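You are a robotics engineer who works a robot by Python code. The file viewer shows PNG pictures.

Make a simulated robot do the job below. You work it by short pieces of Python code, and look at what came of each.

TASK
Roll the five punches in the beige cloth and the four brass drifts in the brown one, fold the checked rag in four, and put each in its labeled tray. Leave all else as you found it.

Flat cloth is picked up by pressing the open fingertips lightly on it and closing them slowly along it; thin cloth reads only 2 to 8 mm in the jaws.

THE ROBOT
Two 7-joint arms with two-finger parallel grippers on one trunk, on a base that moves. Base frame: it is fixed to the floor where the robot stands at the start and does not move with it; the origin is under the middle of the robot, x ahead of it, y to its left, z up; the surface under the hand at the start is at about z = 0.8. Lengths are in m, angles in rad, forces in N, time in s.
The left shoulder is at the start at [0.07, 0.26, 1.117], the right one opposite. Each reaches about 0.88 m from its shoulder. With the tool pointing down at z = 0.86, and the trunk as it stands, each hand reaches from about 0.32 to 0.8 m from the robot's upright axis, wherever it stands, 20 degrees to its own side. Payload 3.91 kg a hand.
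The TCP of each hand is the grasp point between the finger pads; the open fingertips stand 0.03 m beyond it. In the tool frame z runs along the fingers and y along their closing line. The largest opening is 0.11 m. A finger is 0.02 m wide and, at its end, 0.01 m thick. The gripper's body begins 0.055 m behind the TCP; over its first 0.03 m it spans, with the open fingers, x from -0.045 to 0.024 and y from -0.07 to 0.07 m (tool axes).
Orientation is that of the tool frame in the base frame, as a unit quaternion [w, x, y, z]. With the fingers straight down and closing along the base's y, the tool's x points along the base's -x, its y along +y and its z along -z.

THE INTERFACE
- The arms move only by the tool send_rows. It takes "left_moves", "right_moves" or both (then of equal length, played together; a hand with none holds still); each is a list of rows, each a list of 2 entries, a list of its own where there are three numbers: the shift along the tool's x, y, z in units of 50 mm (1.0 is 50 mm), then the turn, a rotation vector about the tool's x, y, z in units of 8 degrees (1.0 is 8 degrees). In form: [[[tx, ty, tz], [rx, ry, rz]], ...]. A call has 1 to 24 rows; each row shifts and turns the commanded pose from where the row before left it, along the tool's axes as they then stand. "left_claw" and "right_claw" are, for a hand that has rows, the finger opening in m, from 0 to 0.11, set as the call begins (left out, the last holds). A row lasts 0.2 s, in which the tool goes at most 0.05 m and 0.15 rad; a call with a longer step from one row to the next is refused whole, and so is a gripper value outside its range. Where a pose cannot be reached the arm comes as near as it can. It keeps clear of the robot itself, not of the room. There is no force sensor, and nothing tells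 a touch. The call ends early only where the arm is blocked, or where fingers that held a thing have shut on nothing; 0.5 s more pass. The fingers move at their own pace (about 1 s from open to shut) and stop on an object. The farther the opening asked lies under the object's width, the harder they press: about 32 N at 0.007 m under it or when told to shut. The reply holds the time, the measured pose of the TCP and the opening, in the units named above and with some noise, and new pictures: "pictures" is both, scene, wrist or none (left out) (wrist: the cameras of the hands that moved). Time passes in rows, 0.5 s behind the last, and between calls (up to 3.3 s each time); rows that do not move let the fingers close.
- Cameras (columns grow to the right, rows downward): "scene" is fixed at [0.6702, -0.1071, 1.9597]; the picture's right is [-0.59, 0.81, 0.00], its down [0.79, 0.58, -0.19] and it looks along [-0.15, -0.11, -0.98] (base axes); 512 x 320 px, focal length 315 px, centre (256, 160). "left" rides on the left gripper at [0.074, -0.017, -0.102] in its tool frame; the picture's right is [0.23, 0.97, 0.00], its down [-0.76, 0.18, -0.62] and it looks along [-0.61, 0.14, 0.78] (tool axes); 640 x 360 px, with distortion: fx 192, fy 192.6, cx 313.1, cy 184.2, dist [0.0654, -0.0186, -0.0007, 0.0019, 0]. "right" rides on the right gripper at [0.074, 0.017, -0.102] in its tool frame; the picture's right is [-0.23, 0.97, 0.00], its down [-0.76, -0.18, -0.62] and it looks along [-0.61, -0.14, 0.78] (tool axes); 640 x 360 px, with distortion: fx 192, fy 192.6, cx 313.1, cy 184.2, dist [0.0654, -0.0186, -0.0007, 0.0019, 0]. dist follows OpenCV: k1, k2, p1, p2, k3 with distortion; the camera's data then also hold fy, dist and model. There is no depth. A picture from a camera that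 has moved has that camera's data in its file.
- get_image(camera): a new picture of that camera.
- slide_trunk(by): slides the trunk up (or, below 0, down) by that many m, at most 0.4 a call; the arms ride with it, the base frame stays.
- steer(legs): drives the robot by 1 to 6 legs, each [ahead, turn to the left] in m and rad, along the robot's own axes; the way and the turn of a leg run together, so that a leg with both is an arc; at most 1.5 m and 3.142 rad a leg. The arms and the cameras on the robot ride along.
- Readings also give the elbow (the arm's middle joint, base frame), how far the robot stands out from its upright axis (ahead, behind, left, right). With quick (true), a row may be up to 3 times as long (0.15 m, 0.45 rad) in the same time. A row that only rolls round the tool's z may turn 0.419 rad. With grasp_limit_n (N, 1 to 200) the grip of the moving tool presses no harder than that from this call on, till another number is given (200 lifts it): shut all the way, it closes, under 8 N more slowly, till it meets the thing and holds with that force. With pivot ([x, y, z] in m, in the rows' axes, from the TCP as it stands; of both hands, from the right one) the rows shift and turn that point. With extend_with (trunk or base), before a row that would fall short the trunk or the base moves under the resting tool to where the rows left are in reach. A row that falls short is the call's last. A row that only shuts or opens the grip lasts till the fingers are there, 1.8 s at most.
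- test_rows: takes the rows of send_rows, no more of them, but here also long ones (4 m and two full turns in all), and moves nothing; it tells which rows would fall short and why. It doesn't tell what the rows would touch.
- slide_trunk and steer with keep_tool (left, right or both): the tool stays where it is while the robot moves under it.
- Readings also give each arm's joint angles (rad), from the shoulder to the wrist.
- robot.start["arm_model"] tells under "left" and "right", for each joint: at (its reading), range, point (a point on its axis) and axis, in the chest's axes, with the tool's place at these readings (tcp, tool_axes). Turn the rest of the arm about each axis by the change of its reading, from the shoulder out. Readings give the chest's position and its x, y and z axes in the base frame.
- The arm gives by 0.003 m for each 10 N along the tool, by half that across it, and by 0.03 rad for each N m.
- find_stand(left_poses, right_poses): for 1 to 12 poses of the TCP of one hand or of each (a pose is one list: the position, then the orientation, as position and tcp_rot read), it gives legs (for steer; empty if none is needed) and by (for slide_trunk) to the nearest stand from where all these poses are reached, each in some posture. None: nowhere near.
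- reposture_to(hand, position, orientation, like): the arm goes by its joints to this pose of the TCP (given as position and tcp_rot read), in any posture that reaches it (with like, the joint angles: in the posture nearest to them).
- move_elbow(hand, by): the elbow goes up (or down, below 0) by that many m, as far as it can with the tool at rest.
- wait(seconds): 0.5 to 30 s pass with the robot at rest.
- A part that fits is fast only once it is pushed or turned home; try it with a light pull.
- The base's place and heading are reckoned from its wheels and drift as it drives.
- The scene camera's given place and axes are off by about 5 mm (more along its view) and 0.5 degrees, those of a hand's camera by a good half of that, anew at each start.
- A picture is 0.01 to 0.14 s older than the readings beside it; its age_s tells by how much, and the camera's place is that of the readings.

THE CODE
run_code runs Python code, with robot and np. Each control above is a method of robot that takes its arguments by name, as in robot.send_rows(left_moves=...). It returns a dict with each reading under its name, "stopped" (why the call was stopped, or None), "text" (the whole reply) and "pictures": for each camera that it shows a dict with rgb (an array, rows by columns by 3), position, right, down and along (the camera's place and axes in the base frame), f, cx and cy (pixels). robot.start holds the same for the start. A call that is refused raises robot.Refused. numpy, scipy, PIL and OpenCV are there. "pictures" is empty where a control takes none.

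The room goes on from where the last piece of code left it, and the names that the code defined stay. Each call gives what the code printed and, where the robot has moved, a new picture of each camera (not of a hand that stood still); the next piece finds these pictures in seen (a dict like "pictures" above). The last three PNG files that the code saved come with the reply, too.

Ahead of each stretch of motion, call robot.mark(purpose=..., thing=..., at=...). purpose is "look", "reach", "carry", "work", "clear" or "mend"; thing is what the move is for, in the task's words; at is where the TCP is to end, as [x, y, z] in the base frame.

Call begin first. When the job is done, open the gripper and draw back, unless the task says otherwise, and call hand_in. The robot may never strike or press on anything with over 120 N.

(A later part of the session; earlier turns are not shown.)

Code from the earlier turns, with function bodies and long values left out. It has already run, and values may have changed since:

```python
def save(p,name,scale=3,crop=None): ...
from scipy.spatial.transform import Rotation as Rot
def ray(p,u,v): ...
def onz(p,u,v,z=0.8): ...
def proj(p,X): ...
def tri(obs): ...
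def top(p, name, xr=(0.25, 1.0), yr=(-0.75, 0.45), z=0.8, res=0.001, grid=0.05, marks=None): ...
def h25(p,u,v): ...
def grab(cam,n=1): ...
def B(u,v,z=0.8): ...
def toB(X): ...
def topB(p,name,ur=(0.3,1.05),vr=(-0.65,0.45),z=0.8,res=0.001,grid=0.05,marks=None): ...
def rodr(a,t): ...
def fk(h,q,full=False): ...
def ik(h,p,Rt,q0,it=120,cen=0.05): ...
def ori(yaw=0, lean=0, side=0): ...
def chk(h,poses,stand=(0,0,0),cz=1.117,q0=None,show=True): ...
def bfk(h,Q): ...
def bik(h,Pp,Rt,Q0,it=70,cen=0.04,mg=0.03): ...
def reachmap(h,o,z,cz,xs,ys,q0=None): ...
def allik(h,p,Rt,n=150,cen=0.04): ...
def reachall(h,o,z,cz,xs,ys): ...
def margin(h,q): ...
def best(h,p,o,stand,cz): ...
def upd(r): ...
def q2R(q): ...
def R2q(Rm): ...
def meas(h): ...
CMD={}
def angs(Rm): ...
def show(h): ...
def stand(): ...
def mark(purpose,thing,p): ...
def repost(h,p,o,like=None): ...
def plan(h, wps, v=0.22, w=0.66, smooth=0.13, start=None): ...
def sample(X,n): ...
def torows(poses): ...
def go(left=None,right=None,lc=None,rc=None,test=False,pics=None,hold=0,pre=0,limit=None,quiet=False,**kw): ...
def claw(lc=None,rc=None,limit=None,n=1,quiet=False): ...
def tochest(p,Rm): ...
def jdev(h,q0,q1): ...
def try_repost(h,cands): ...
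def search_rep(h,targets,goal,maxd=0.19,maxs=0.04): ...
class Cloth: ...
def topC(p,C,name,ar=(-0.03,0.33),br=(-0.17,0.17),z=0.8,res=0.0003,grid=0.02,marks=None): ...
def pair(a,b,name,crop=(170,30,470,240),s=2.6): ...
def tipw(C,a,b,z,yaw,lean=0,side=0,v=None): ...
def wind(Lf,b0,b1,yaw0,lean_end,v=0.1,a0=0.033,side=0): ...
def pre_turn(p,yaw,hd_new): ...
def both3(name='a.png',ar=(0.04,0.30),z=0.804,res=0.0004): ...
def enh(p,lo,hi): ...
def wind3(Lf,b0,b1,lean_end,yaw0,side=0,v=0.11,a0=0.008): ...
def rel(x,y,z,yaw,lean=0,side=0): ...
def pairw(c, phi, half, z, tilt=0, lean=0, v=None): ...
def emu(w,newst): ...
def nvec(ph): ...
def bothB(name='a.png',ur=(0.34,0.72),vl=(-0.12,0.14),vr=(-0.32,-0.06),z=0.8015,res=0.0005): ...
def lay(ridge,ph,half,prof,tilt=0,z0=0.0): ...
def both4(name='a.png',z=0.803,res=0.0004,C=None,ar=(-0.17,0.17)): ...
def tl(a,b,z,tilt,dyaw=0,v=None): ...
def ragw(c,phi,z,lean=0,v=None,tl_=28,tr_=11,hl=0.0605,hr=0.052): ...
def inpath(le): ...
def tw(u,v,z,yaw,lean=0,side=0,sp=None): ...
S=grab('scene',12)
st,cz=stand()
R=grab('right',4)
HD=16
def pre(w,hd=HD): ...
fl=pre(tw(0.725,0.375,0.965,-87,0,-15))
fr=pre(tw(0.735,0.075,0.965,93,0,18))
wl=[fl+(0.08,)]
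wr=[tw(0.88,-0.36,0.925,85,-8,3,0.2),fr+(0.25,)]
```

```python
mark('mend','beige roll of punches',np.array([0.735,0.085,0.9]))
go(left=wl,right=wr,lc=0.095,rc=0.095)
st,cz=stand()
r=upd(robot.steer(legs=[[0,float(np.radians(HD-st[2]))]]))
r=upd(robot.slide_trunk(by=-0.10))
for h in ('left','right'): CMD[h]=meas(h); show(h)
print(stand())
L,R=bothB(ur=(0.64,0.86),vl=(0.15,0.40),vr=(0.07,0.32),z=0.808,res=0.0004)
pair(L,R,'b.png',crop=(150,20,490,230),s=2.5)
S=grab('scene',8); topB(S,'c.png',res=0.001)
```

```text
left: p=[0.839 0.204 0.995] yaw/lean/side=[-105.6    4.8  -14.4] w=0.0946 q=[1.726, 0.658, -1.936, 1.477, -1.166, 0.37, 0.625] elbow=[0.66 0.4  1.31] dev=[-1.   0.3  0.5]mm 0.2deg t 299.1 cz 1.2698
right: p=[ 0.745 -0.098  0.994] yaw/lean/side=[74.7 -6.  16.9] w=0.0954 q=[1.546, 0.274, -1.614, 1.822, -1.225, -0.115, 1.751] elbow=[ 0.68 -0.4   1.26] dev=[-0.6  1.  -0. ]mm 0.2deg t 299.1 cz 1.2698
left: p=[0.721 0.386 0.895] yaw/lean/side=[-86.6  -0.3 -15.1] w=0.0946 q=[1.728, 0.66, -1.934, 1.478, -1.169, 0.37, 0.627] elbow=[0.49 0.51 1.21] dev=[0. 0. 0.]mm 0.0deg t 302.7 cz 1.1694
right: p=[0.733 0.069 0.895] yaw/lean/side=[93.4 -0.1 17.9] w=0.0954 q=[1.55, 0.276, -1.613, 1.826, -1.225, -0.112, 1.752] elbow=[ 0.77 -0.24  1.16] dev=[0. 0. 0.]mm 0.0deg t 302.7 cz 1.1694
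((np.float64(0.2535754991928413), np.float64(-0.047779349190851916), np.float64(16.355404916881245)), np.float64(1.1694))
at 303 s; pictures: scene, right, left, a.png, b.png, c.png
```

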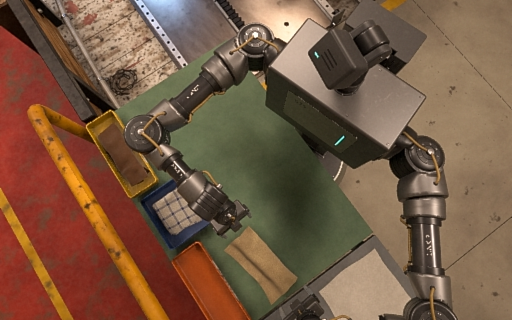

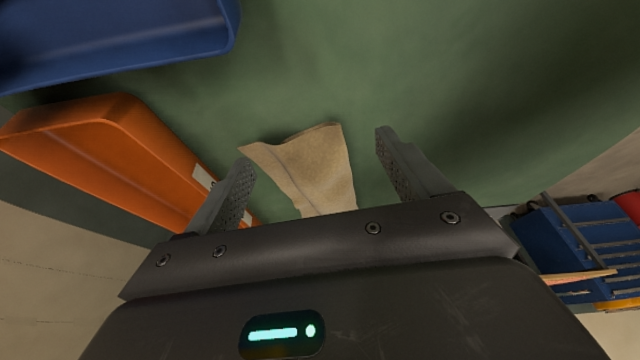

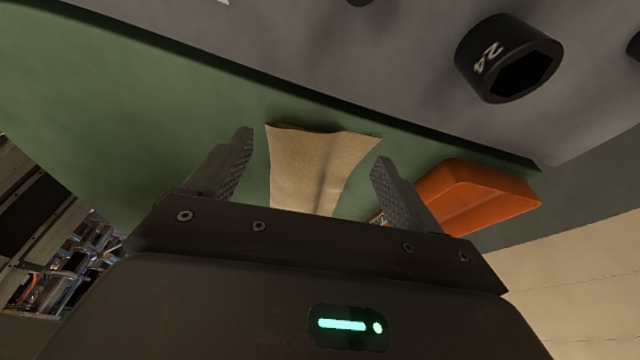

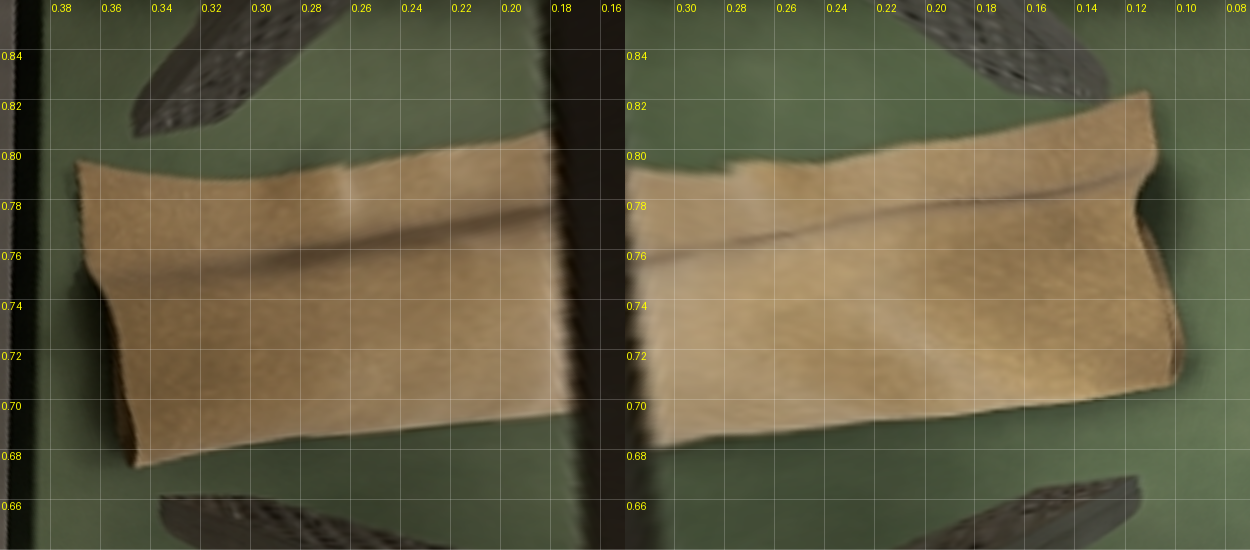

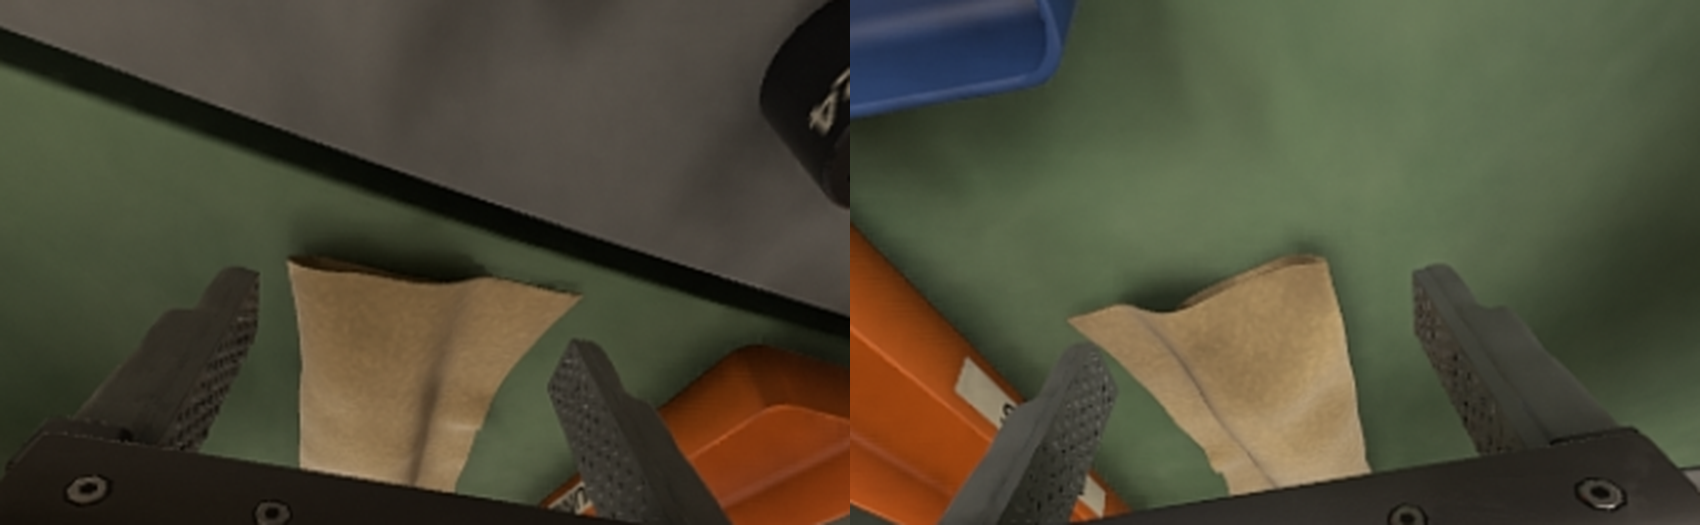

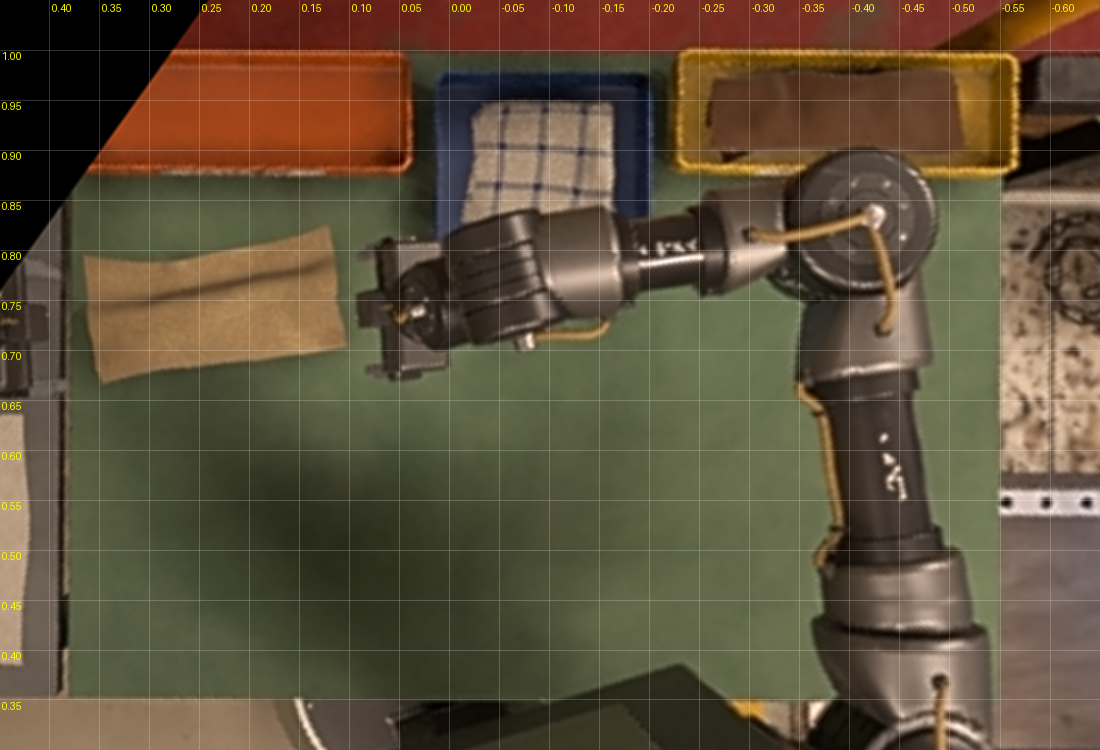

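```python
PL=np.array([0.7145,0.331]); PR=np.array([0.744,0.129])
wl=[tw(0.716,0.338,0.84,-83,0,-4,0.1),tw(*PL,0.8026,-82.5,0,0,0.05)]
wr=[tw(0.743,0.12,0.84,97,0,5,0.1),tw(*PR,0.8026,97.5,0,0,0.05)]
go(left=wl,right=wr,test=True)
```

```text
test 9 rows: every row is in reach
at 303 s; pictures: scene
```

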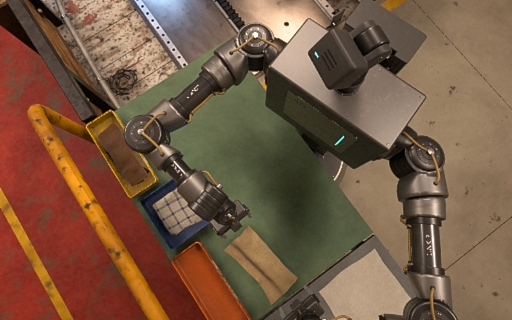

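```python
mark('reach','beige roll of punches',wr[-1][0])
go(left=wl,right=wr,lc=0.088,rc=0.096)
L,R=bothB(ur=(0.64,0.86),vl=(0.20,0.40),vr=(0.07,0.27),z=0.806,res=0.0003)
pair(L,R,'b.png',crop=(150,20,490,230),s=2.5)
```

```text
left: p=[0.715 0.331 0.832] yaw/lean/side=[-82.7  -0.2  -0.3] w=0.0878 q=[1.639, 0.489, -1.972, 1.604, -1.194, 0.049, 0.955] elbow=[0.54 0.47 1.18] dev=[-0.   0.4 -1. ]mm 0.4deg t 305.0 cz 1.1697
right: p=[0.744 0.13  0.832] yaw/lean/side=[97.3 -0.2  0.1] w=0.0954 q=[1.597, -0.136, -1.913, 1.283, -1.243, 0.117, 1.592] elbow=[ 0.73 -0.1   1.17] dev=[ 0.1  0.6 -0.9]mm 0.3deg t 305.0 cz 1.1697
at 307 s; pictures: scene, right, left, a.png, b.png
```

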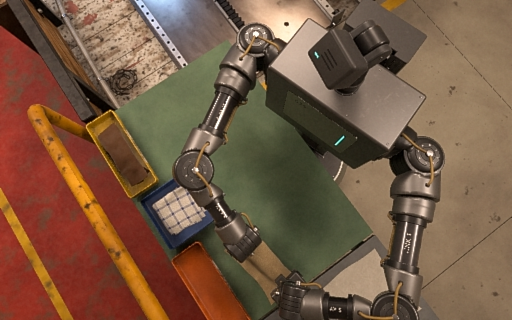

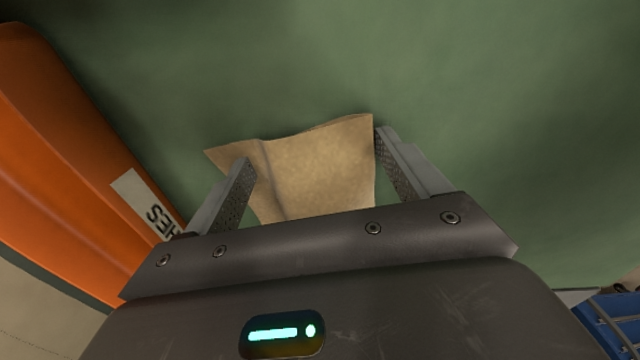

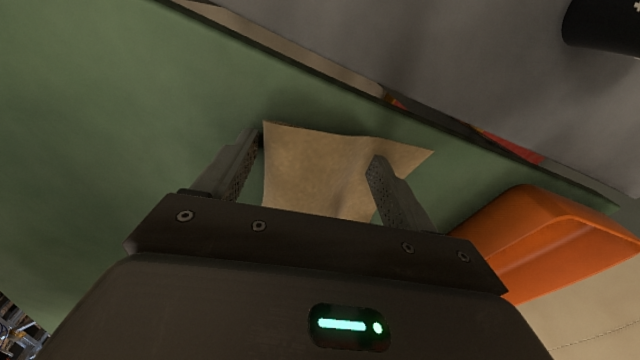

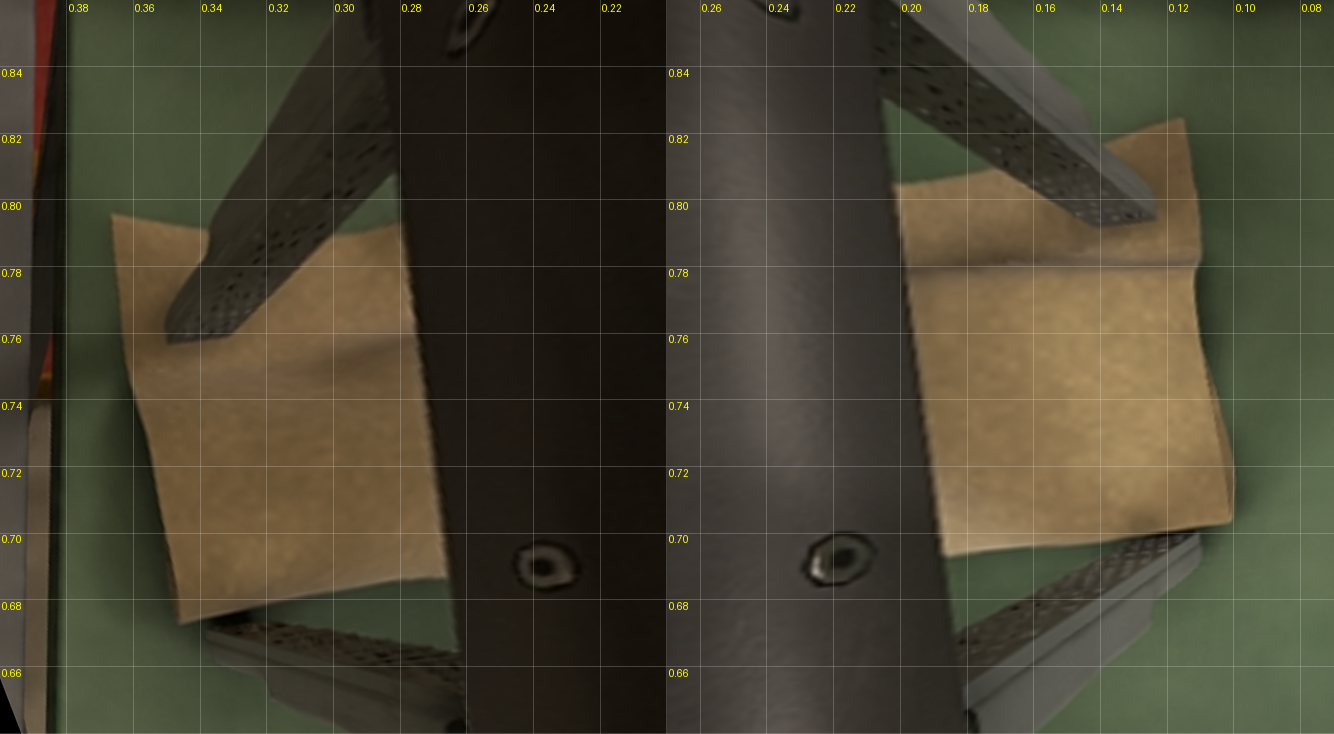

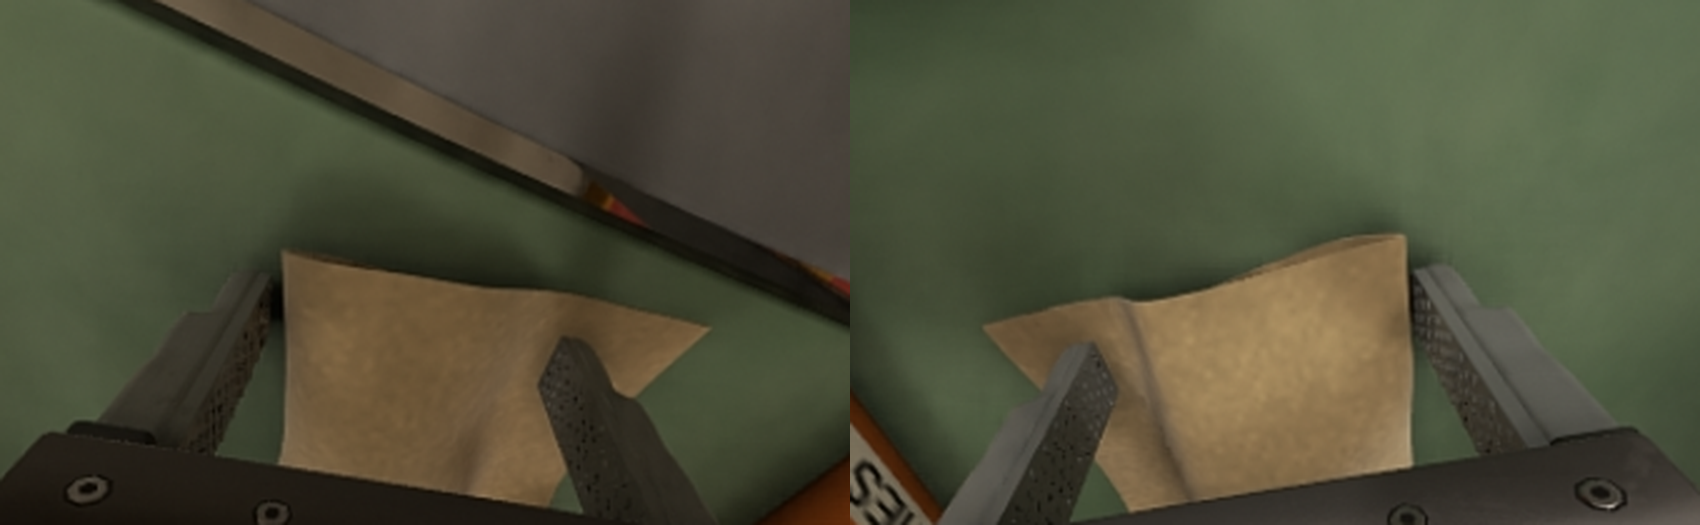

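```python
claw(lc=0,rc=0,limit=28)
L=grab('left',3);R=grab('right',3); pair(L,R,'b.png',crop=(150,20,490,230),s=2.5)
S=grab('scene',8); save(S,'c.png',8,crop=(200,205,330,320))
```

```text
left: p=[0.715 0.332 0.832] yaw/lean/side=[-82.4  -0.2  -0.1] w=0.0053 q=[1.641, 0.487, -1.97, 1.602, -1.197, 0.049, 0.96] elbow=[0.54 0.47 1.18] dev=[ 0.5  0.5 -0.4]mm 0.3deg t 313.4 cz 1.1696
right: p=[0.744 0.13  0.832] yaw/lean/side=[97.3  0.1  0.2] w=0.0057 q=[1.595, -0.136, -1.909, 1.279, -1.244, 0.122, 1.588] elbow=[ 0.73 -0.1   1.17] dev=[ 0.1  0.7 -0.4]mm 0.3deg t 313.4 cz 1.1696
at 318 s; pictures: scene, right, left, b.png, c.png
```

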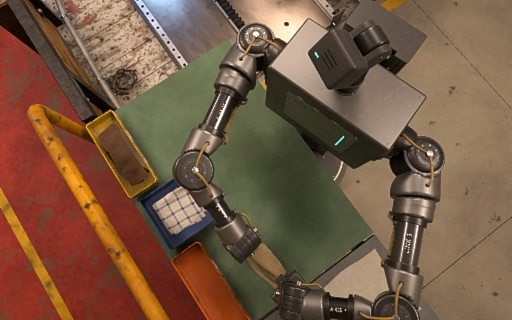

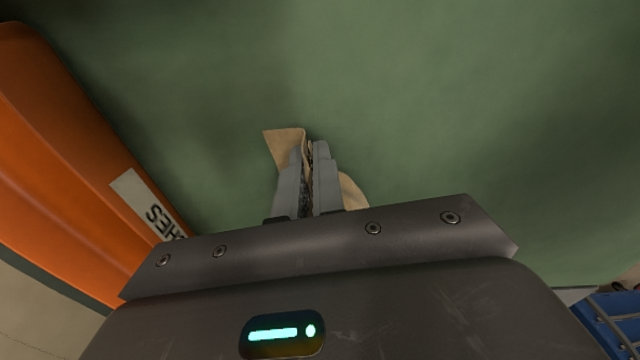

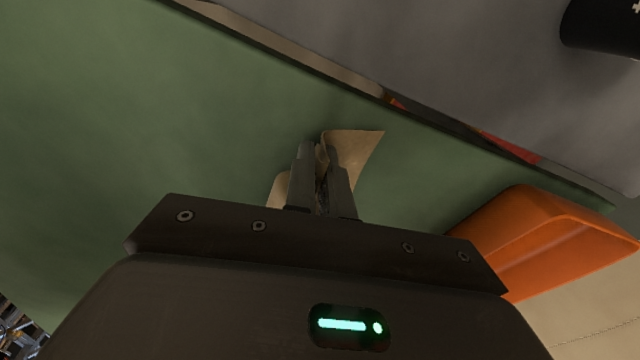

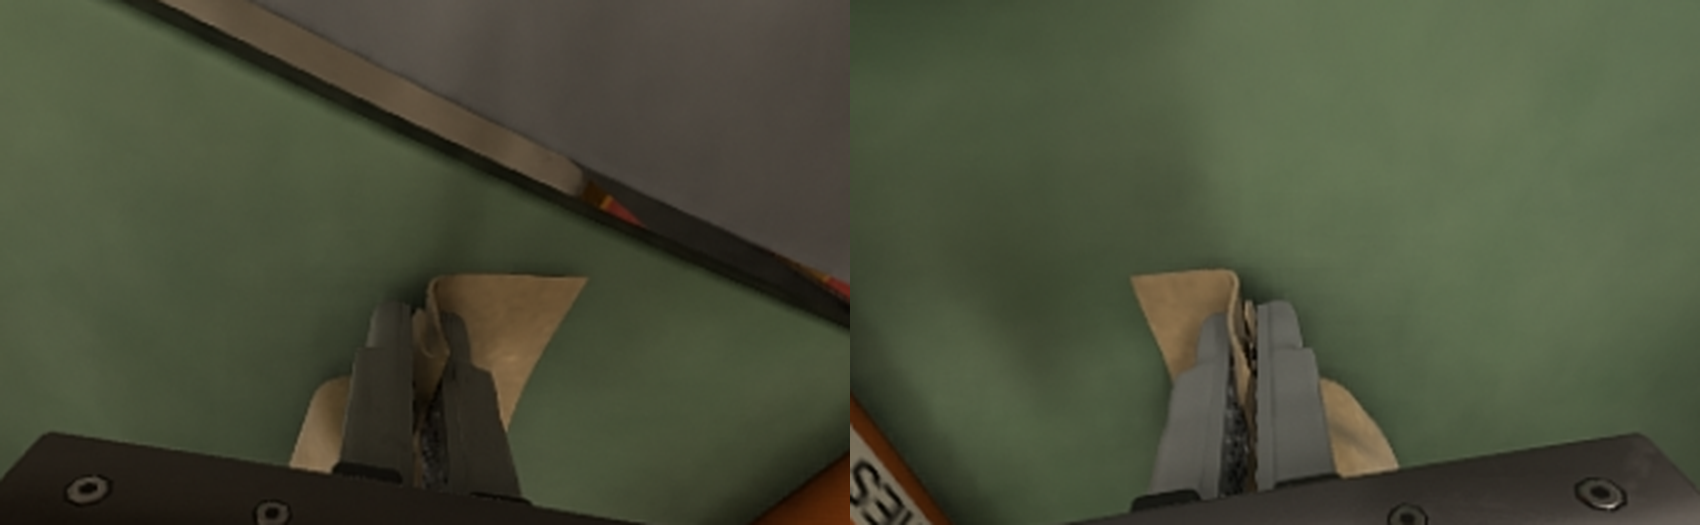

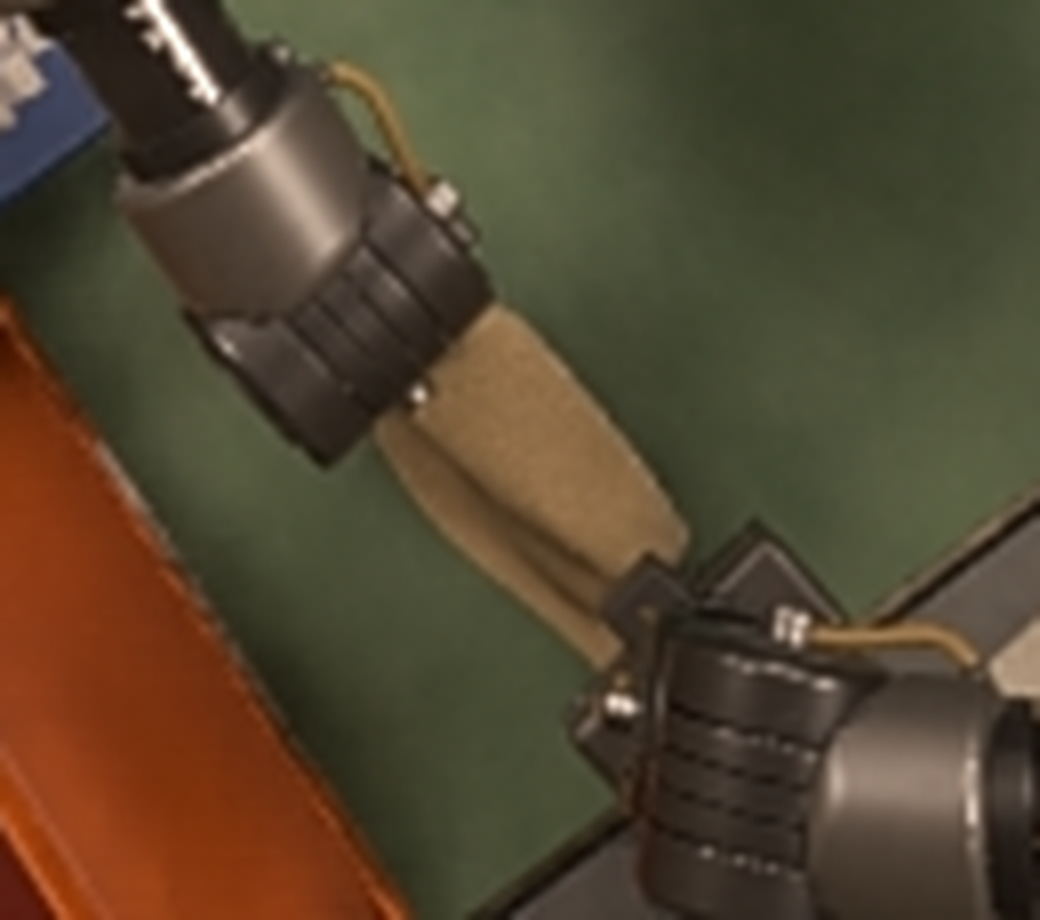

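```python
cb=(PL+PR)/2; d=PL-PR; HB=np.linalg.norm(d)/2; PHB=np.degrees(np.arctan2(-d[0],d[1])); print(cb,HB,PHB)
def endw(c,phi,half,z,lean=0,v=None,dy=-0.8):
    Rz=Rot.from_euler('z',phi,degrees=True).as_matrix(); out=[]
    for s,yaw in ((1,-90),(-1,90)):
        o=Rz@ori(yaw+dy,lean,0); p=np.array([c[0],c[1],z])+Rz@np.array([0,s*half,0])-0.03*o[:,2]
        out.append((p,o) if v is None else (p,o,v))
    return out
q=[endw(cb,PHB,HB-0.003,0.818,0,0.03),endw(cb+[0.003,0],PHB,HB-0.004,0.842,0,0.04)]
mark('carry','beige roll of punches',q[-1][1][0])
go(left=[s[0] for s in q],right=[s[1] for s in q],lc=0,rc=0,limit=200)
L=grab('left',3);R=grab('right',3); pair(L,R,'b.png',crop=(150,20,490,230),s=2.5)
S=grab('scene',8); save(S,'c.png',8,crop=(200,205,330,320))
```

```text
[0.729 0.23 ] 0.10207135984202426 8.308716952413794
left: p=[0.718 0.327 0.871] yaw/lean/side=[-82.4  -0.2   0. ] w=0.0053 q=[1.749, 0.469, -2.016, 1.644, -1.196, 0.129, 1.011] elbow=[0.54 0.46 1.22] dev=[ 0.   0.3 -0.9]mm 0.2deg t 320.9 cz 1.1699
right: p=[0.746 0.133 0.871] yaw/lean/side=[97.3  0.1  0.1] w=0.0057 q=[1.693, -0.141, -1.925, 1.312, -1.237, 0.211, 1.627] elbow=[ 0.72 -0.09  1.2 ] dev=[ 0.   0.3 -0.8]mm 0.2deg t 320.9 cz 1.1699
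at 321 s; pictures: scene, right, left, b.png, c.png
```

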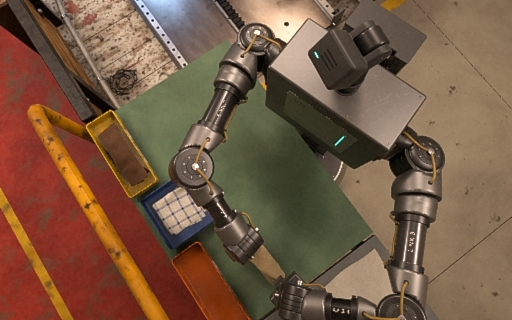

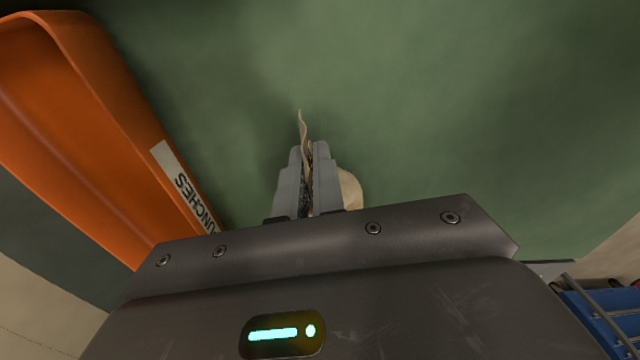

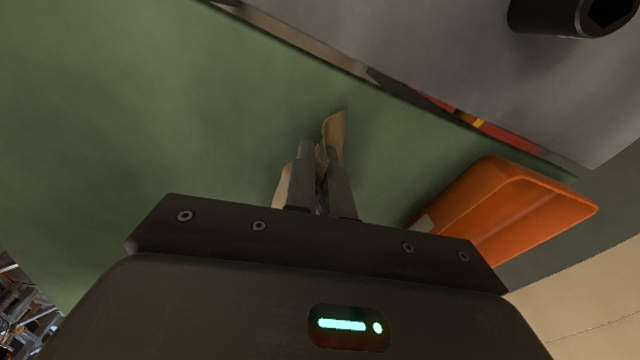

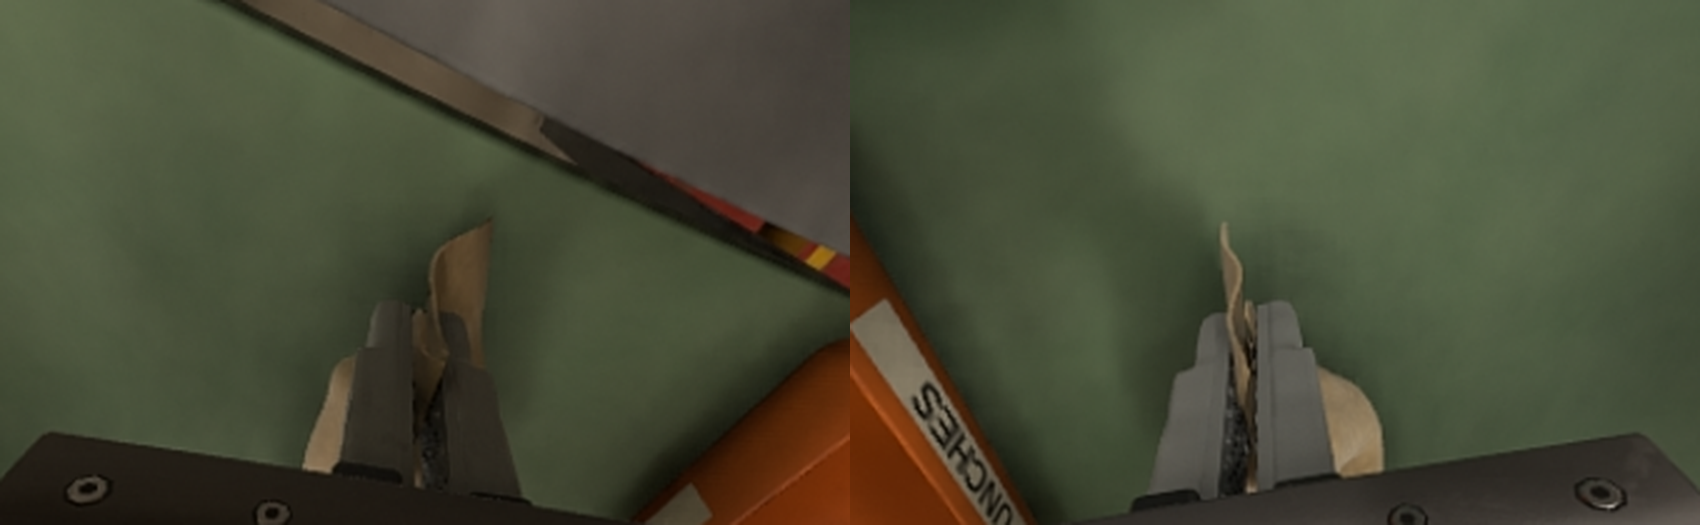

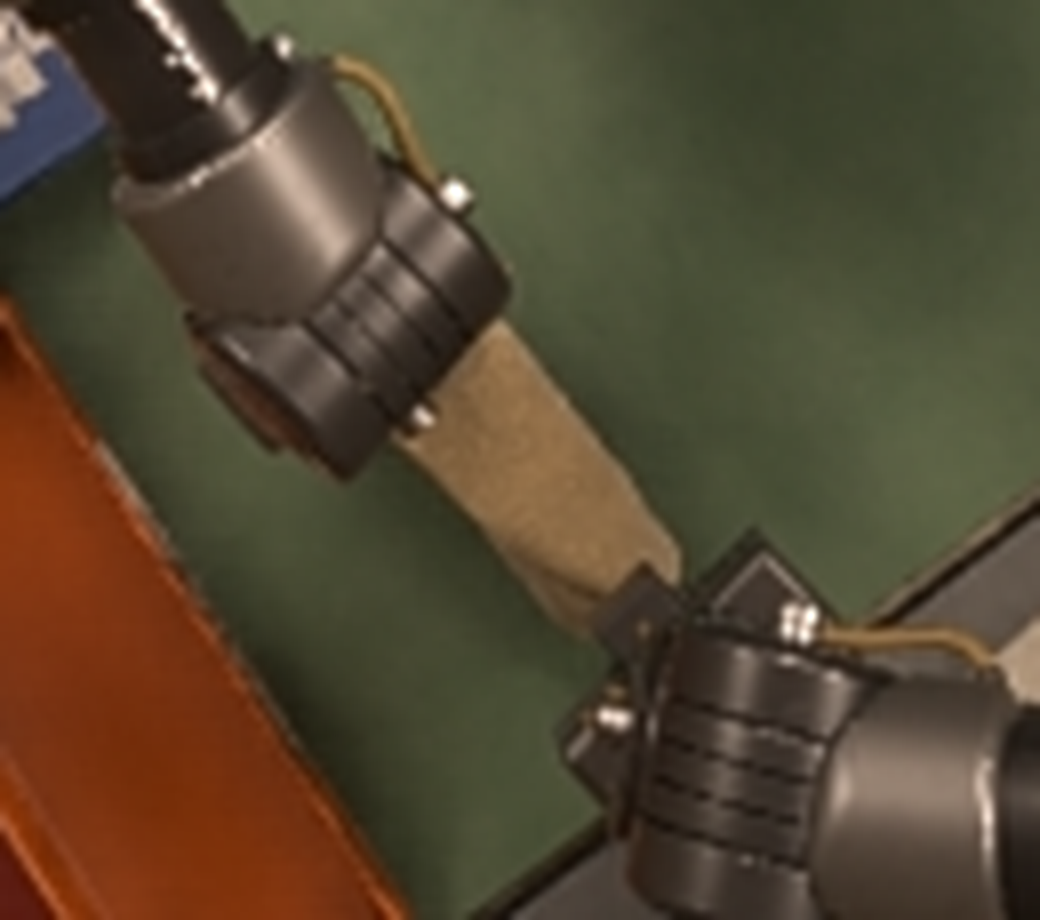

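```python
L,R=bothB(ur=(0.84,1.02),vl=(0.2,0.40),vr=(0.02,0.22),z=0.838,res=0.0004)
S=grab('scene',2)
for px in ((70,183),(110,245),(160,315)):
    o,dv=ray(S,*px)
    print([toB(o+dv*(zz-o[2])/dv[2]).round(3) for zz in (0.95,1.0,1.05)])
def path_b(le,uf=0.957,vc=0.203):
    h=HB-0.004
    return [endw((0.77,0.222),4,h,0.866,0,0.1),endw((0.83,0.21),0,h,0.87,le*0.5,0.1),endw((0.918,vc),-1.1,h,0.866,le,0.09),endw((uf-0.015,vc),-1.1,h,0.846,le,0.06),endw((uf,vc),-1.1,h,0.828,le,0.05),endw((uf,vc),-1.1,h,0.812,le,0.04)]
for le in (-6,-10,-15):
    q=path_b(le); go(left=[s[0] for s in q],right=[s[1] for s in q],test=True)
```

```text
[array([ 1.088, -0.339,  0.95 ]), array([ 1.067, -0.317,  1.   ]), array([ 1.046, -0.295,  1.05 ])]
[array([ 1.082, -0.098,  0.95 ]), array([ 1.062, -0.087,  1.   ]), array([ 1.041, -0.077,  1.05 ])]
[array([1.064, 0.164, 0.95 ]), array([1.045, 0.161, 1.   ]), array([1.025, 0.158, 1.05 ])]
test 20 rows: left hand would fall short: row 13, 14, 15, 16, 17, 19 (row 13: joint 3 at its end (1 is at the shoulder); short by 0.012 m and 0.0 rad; no clear posture reaches the last pose from here; it does with the base 0.1 m ahead and 0.0 to the left; it does with the tool turned by [-0.175, -0.489, 0.0] rad about the base axes; with extend_with the robot looks for a place from which the rows are in reach)
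right hand would fall short: row 15, 16, 17, 20 (row 15: joint 3 at its end (1 is at the shoulder); short by 0.008 m and 0.0 rad; another posture of the arm reaches the last pose; with extend_with the robot looks for a place from which the rows are in reach)
test 20 rows: left hand would fall short: row 15, 16, 17, 18 (row 15: joint 3 at its end (1 is at the shoulder); short by 0.011 m and 0.0 rad; another posture of the arm reaches the last pose; with extend_with the robot looks for a place from which the rows are in reach)
right hand would fall short: row 18 (row 18: joint 3 at its end (1 is at the shoulder); short by 0.007 m and 0.0 rad; another posture of the arm reaches the last pose; with extend_with the robot looks for a place from which the rows are in reach)
test 20 rows: every row is in reach
at 321 s; pictures: scene, a.png
```

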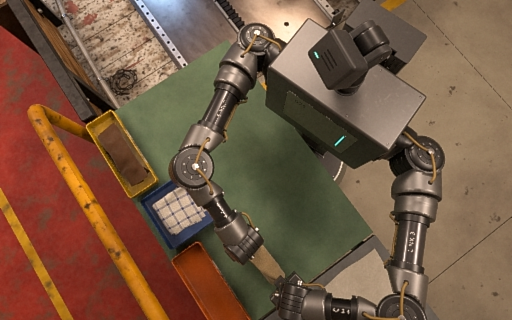

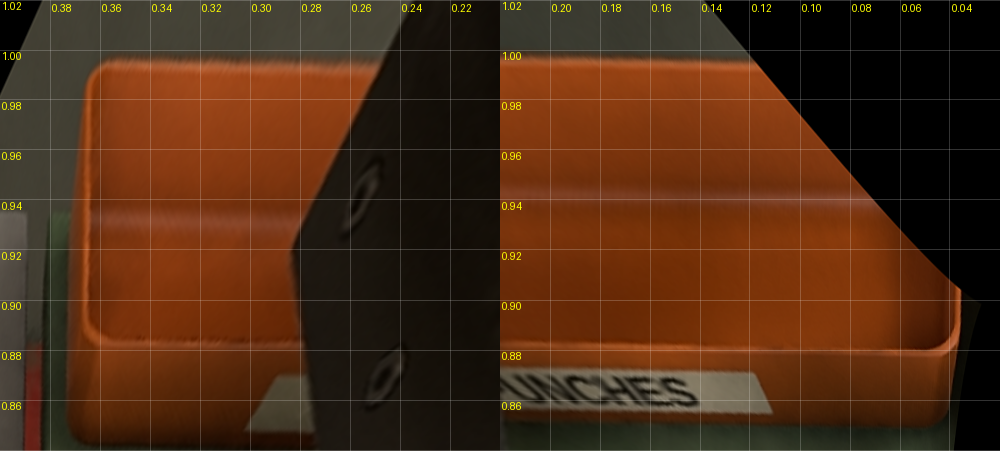

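```python
h=HB-0.004; le=-15; vc=0.201; uf=0.957
q=[endw((0.77,0.222),4,h,0.866,0,0.1),endw((0.84,0.208),0,h,0.87,le*0.5,0.1),endw((0.924,vc),-0.8,h,0.865,le,0.09),endw((0.944,vc),-0.8,h,0.846,le,0.06),endw((uf,vc),-0.8,h,0.828,le,0.05)]
mark('carry','beige roll of punches',endw((uf,vc),-0.8,h,0.812,le)[1][0])
go(left=[s[0] for s in q],right=[s[1] for s in q])
L=grab('left',3);R=grab('right',3); pair(L,R,'b.png',crop=(150,20,490,230),s=2.5)
S=grab('scene',8); save(S,'c.png',8,crop=(140,215,270,320))
```

```text
left: p=[0.95  0.3   0.857] yaw/lean/side=[-91.6 -14.8  -0.3] w=0.0053 q=[1.538, -0.154, -2.564, 0.325, -0.75, 0.757, 0.667] elbow=[0.62 0.25 1.13] dev=[-0.7  0.5 -0.5]mm 0.2deg t 325.6 cz 1.1699
right: p=[0.947 0.103 0.857] yaw/lean/side=[ 88.5 -14.9  -0.1] w=0.0057 q=[1.593, -0.264, -2.272, 0.529, -1.084, 0.367, 1.265] elbow=[ 0.71 -0.06  1.16] dev=[-0.8 -0.1 -0.5]mm 0.2deg t 325.6 cz 1.1699
at 326 s; pictures: scene, right, left, b.png, c.png
```

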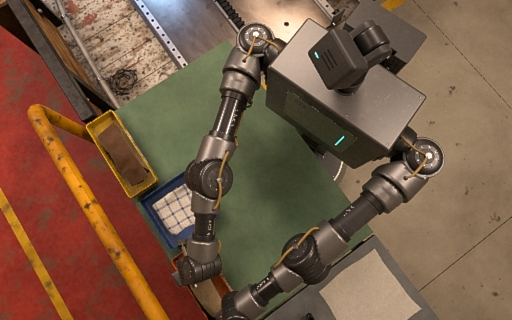

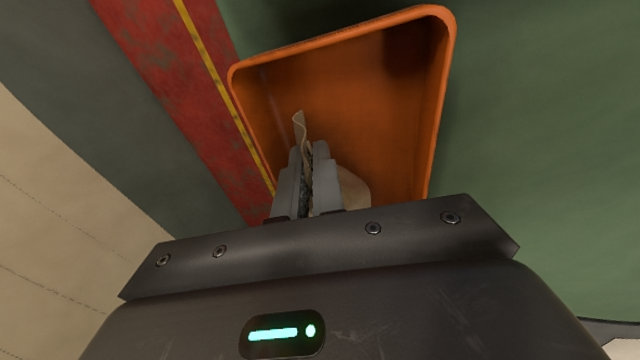

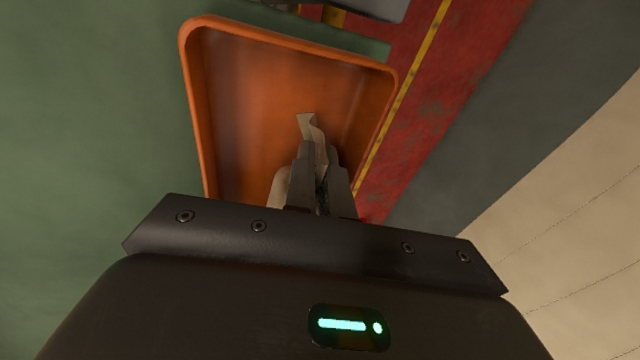

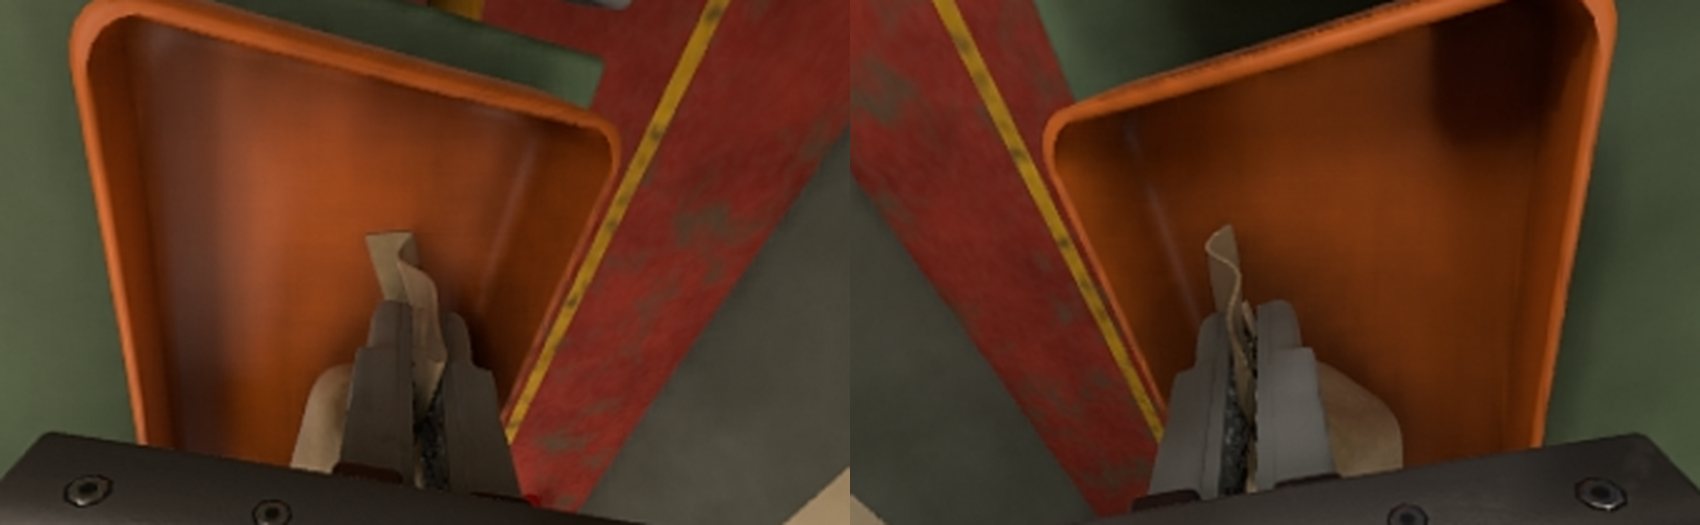

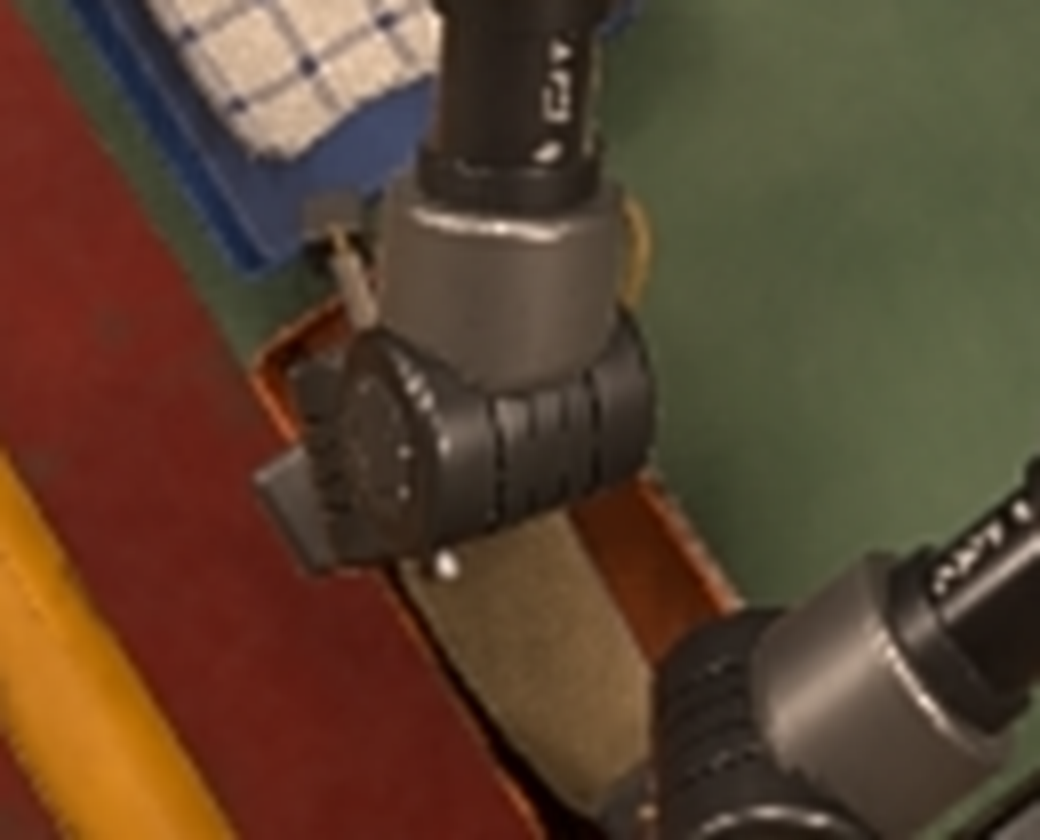

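```python
q=[endw((uf+0.003,vc),-0.8,h,0.8125,-16,0.03)]
go(left=[s[0] for s in q],right=[s[1] for s in q])
L=grab('left',3);R=grab('right',3); pair(L,R,'b.png',crop=(150,20,490,230),s=2.5)
S=grab('scene',8); save(enh(S,0,190),'c.png',8,crop=(140,215,270,320))
```

```text
left: p=[0.952 0.299 0.844] yaw/lean/side=[-91.6 -16.1  -0.3] w=0.0053 q=[1.522, -0.145, -2.56, 0.346, -0.703, 0.714, 0.696] elbow=[0.62 0.26 1.13] dev=[-0.9 -0.5  3. ]mm 0.2deg t 327.8 cz 1.1699
right: p=[0.95  0.104 0.841] yaw/lean/side=[ 88.7 -15.7  -0.1] w=0.0057 q=[1.548, -0.293, -2.325, 0.457, -1.054, 0.386, 1.26] elbow=[ 0.7  -0.05  1.14] dev=[-0.5  1.1 -0.1]mm 0.4deg t 327.8 cz 1.1699
at 328 s; pictures: scene, right, left, b.png, c.png
```

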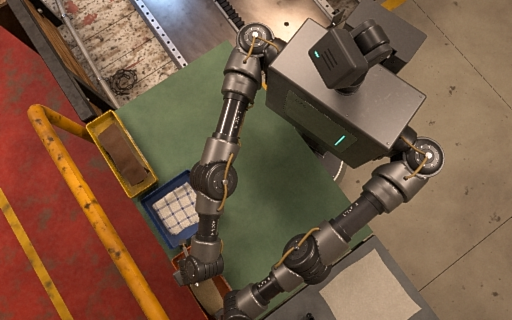

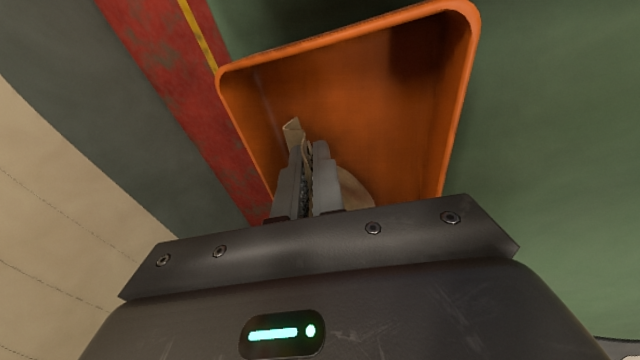

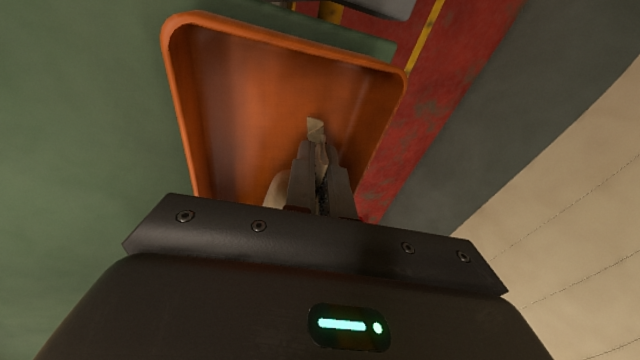

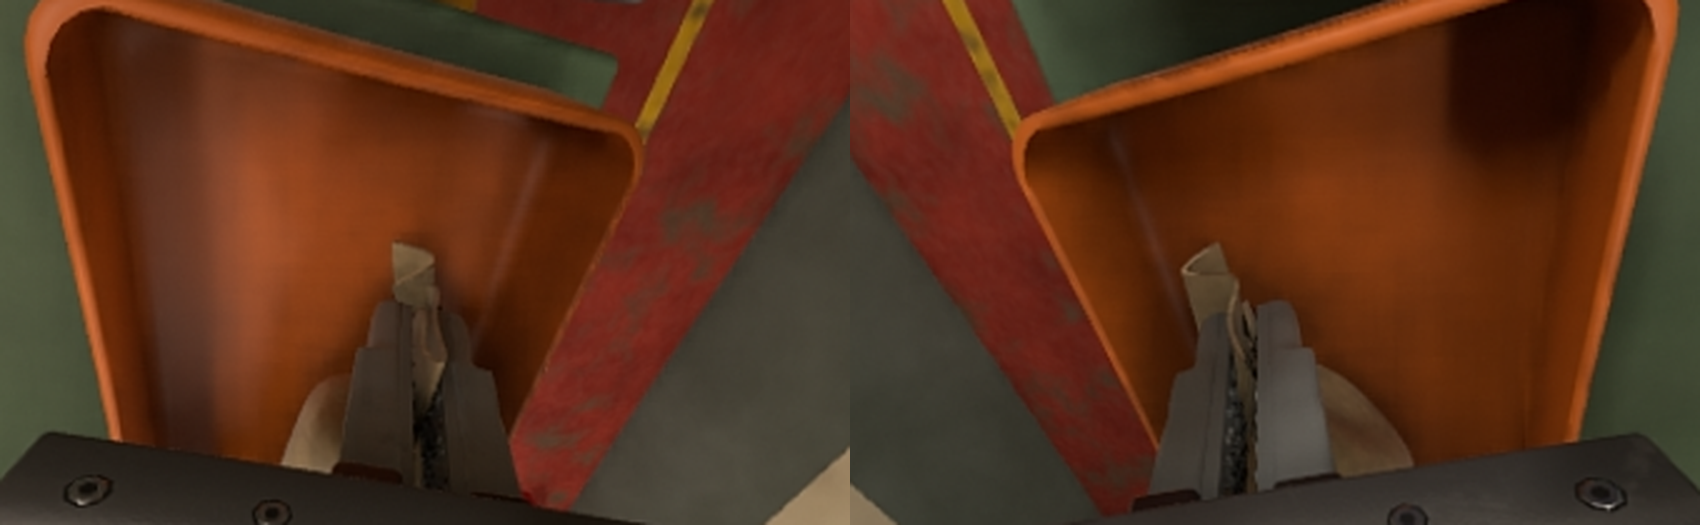

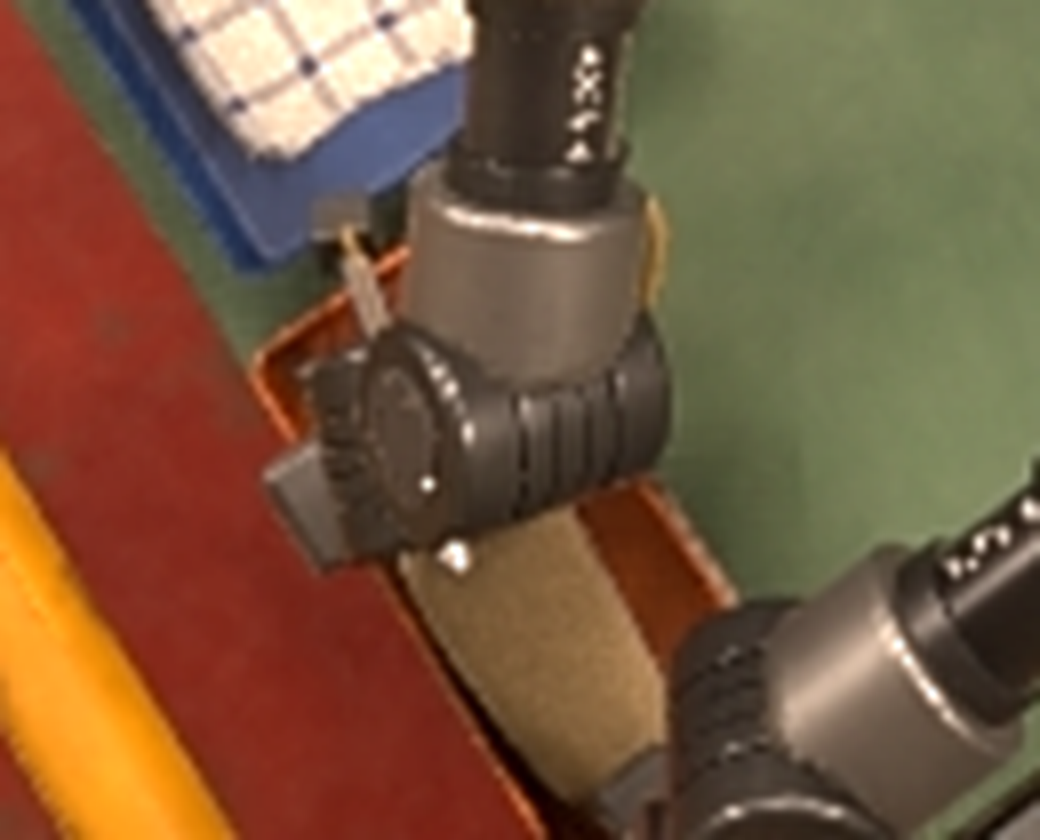

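```python
q=[endw((0.953,vc),-0.8,h,0.822,-16,0.03),endw((0.944,vc),-0.8,h+0.004,0.85,-16,0.08),endw((0.92,vc),-0.8,h+0.02,0.895,-16,0.12)]
mark('clear','beige roll of punches',q[-1][1][0])
go(left=[s[0] for s in q],right=[s[1] for s in q],lc=0.034,rc=0.034,limit=200,pre=1)
L,R=bothB(ur=(0.85,1.02),vl=(0.15,0.39),vr=(0.02,0.26),z=0.815,res=0.0003)
pair(L,R,'b.png',crop=(150,20,490,230),s=2.5)
S=grab('scene',8); save(enh(S,0,190),'c.png',8,crop=(140,215,270,320))
```

```text
left: p=[0.913 0.32  0.923] yaw/lean/side=[-91.6 -16.2  -0.2] w=0.0342 q=[1.758, 0.124, -2.162, 0.878, -0.967, 0.356, 0.585] elbow=[0.6  0.35 1.22] dev=[-0.3  0.4 -0.7]mm 0.2deg t 330.4 cz 1.1701
right: p=[0.91  0.083 0.923] yaw/lean/side=[ 88.6 -16.   -0.1] w=0.0338 q=[1.78, -0.066, -2.058, 1.054, -1.192, 0.147, 1.464] elbow=[ 0.73 -0.12  1.23] dev=[-0.   0.1 -1.2]mm 0.2deg t 330.4 cz 1.1701
at 330 s; pictures: scene, right, left, a.png, b.png, c.png
```

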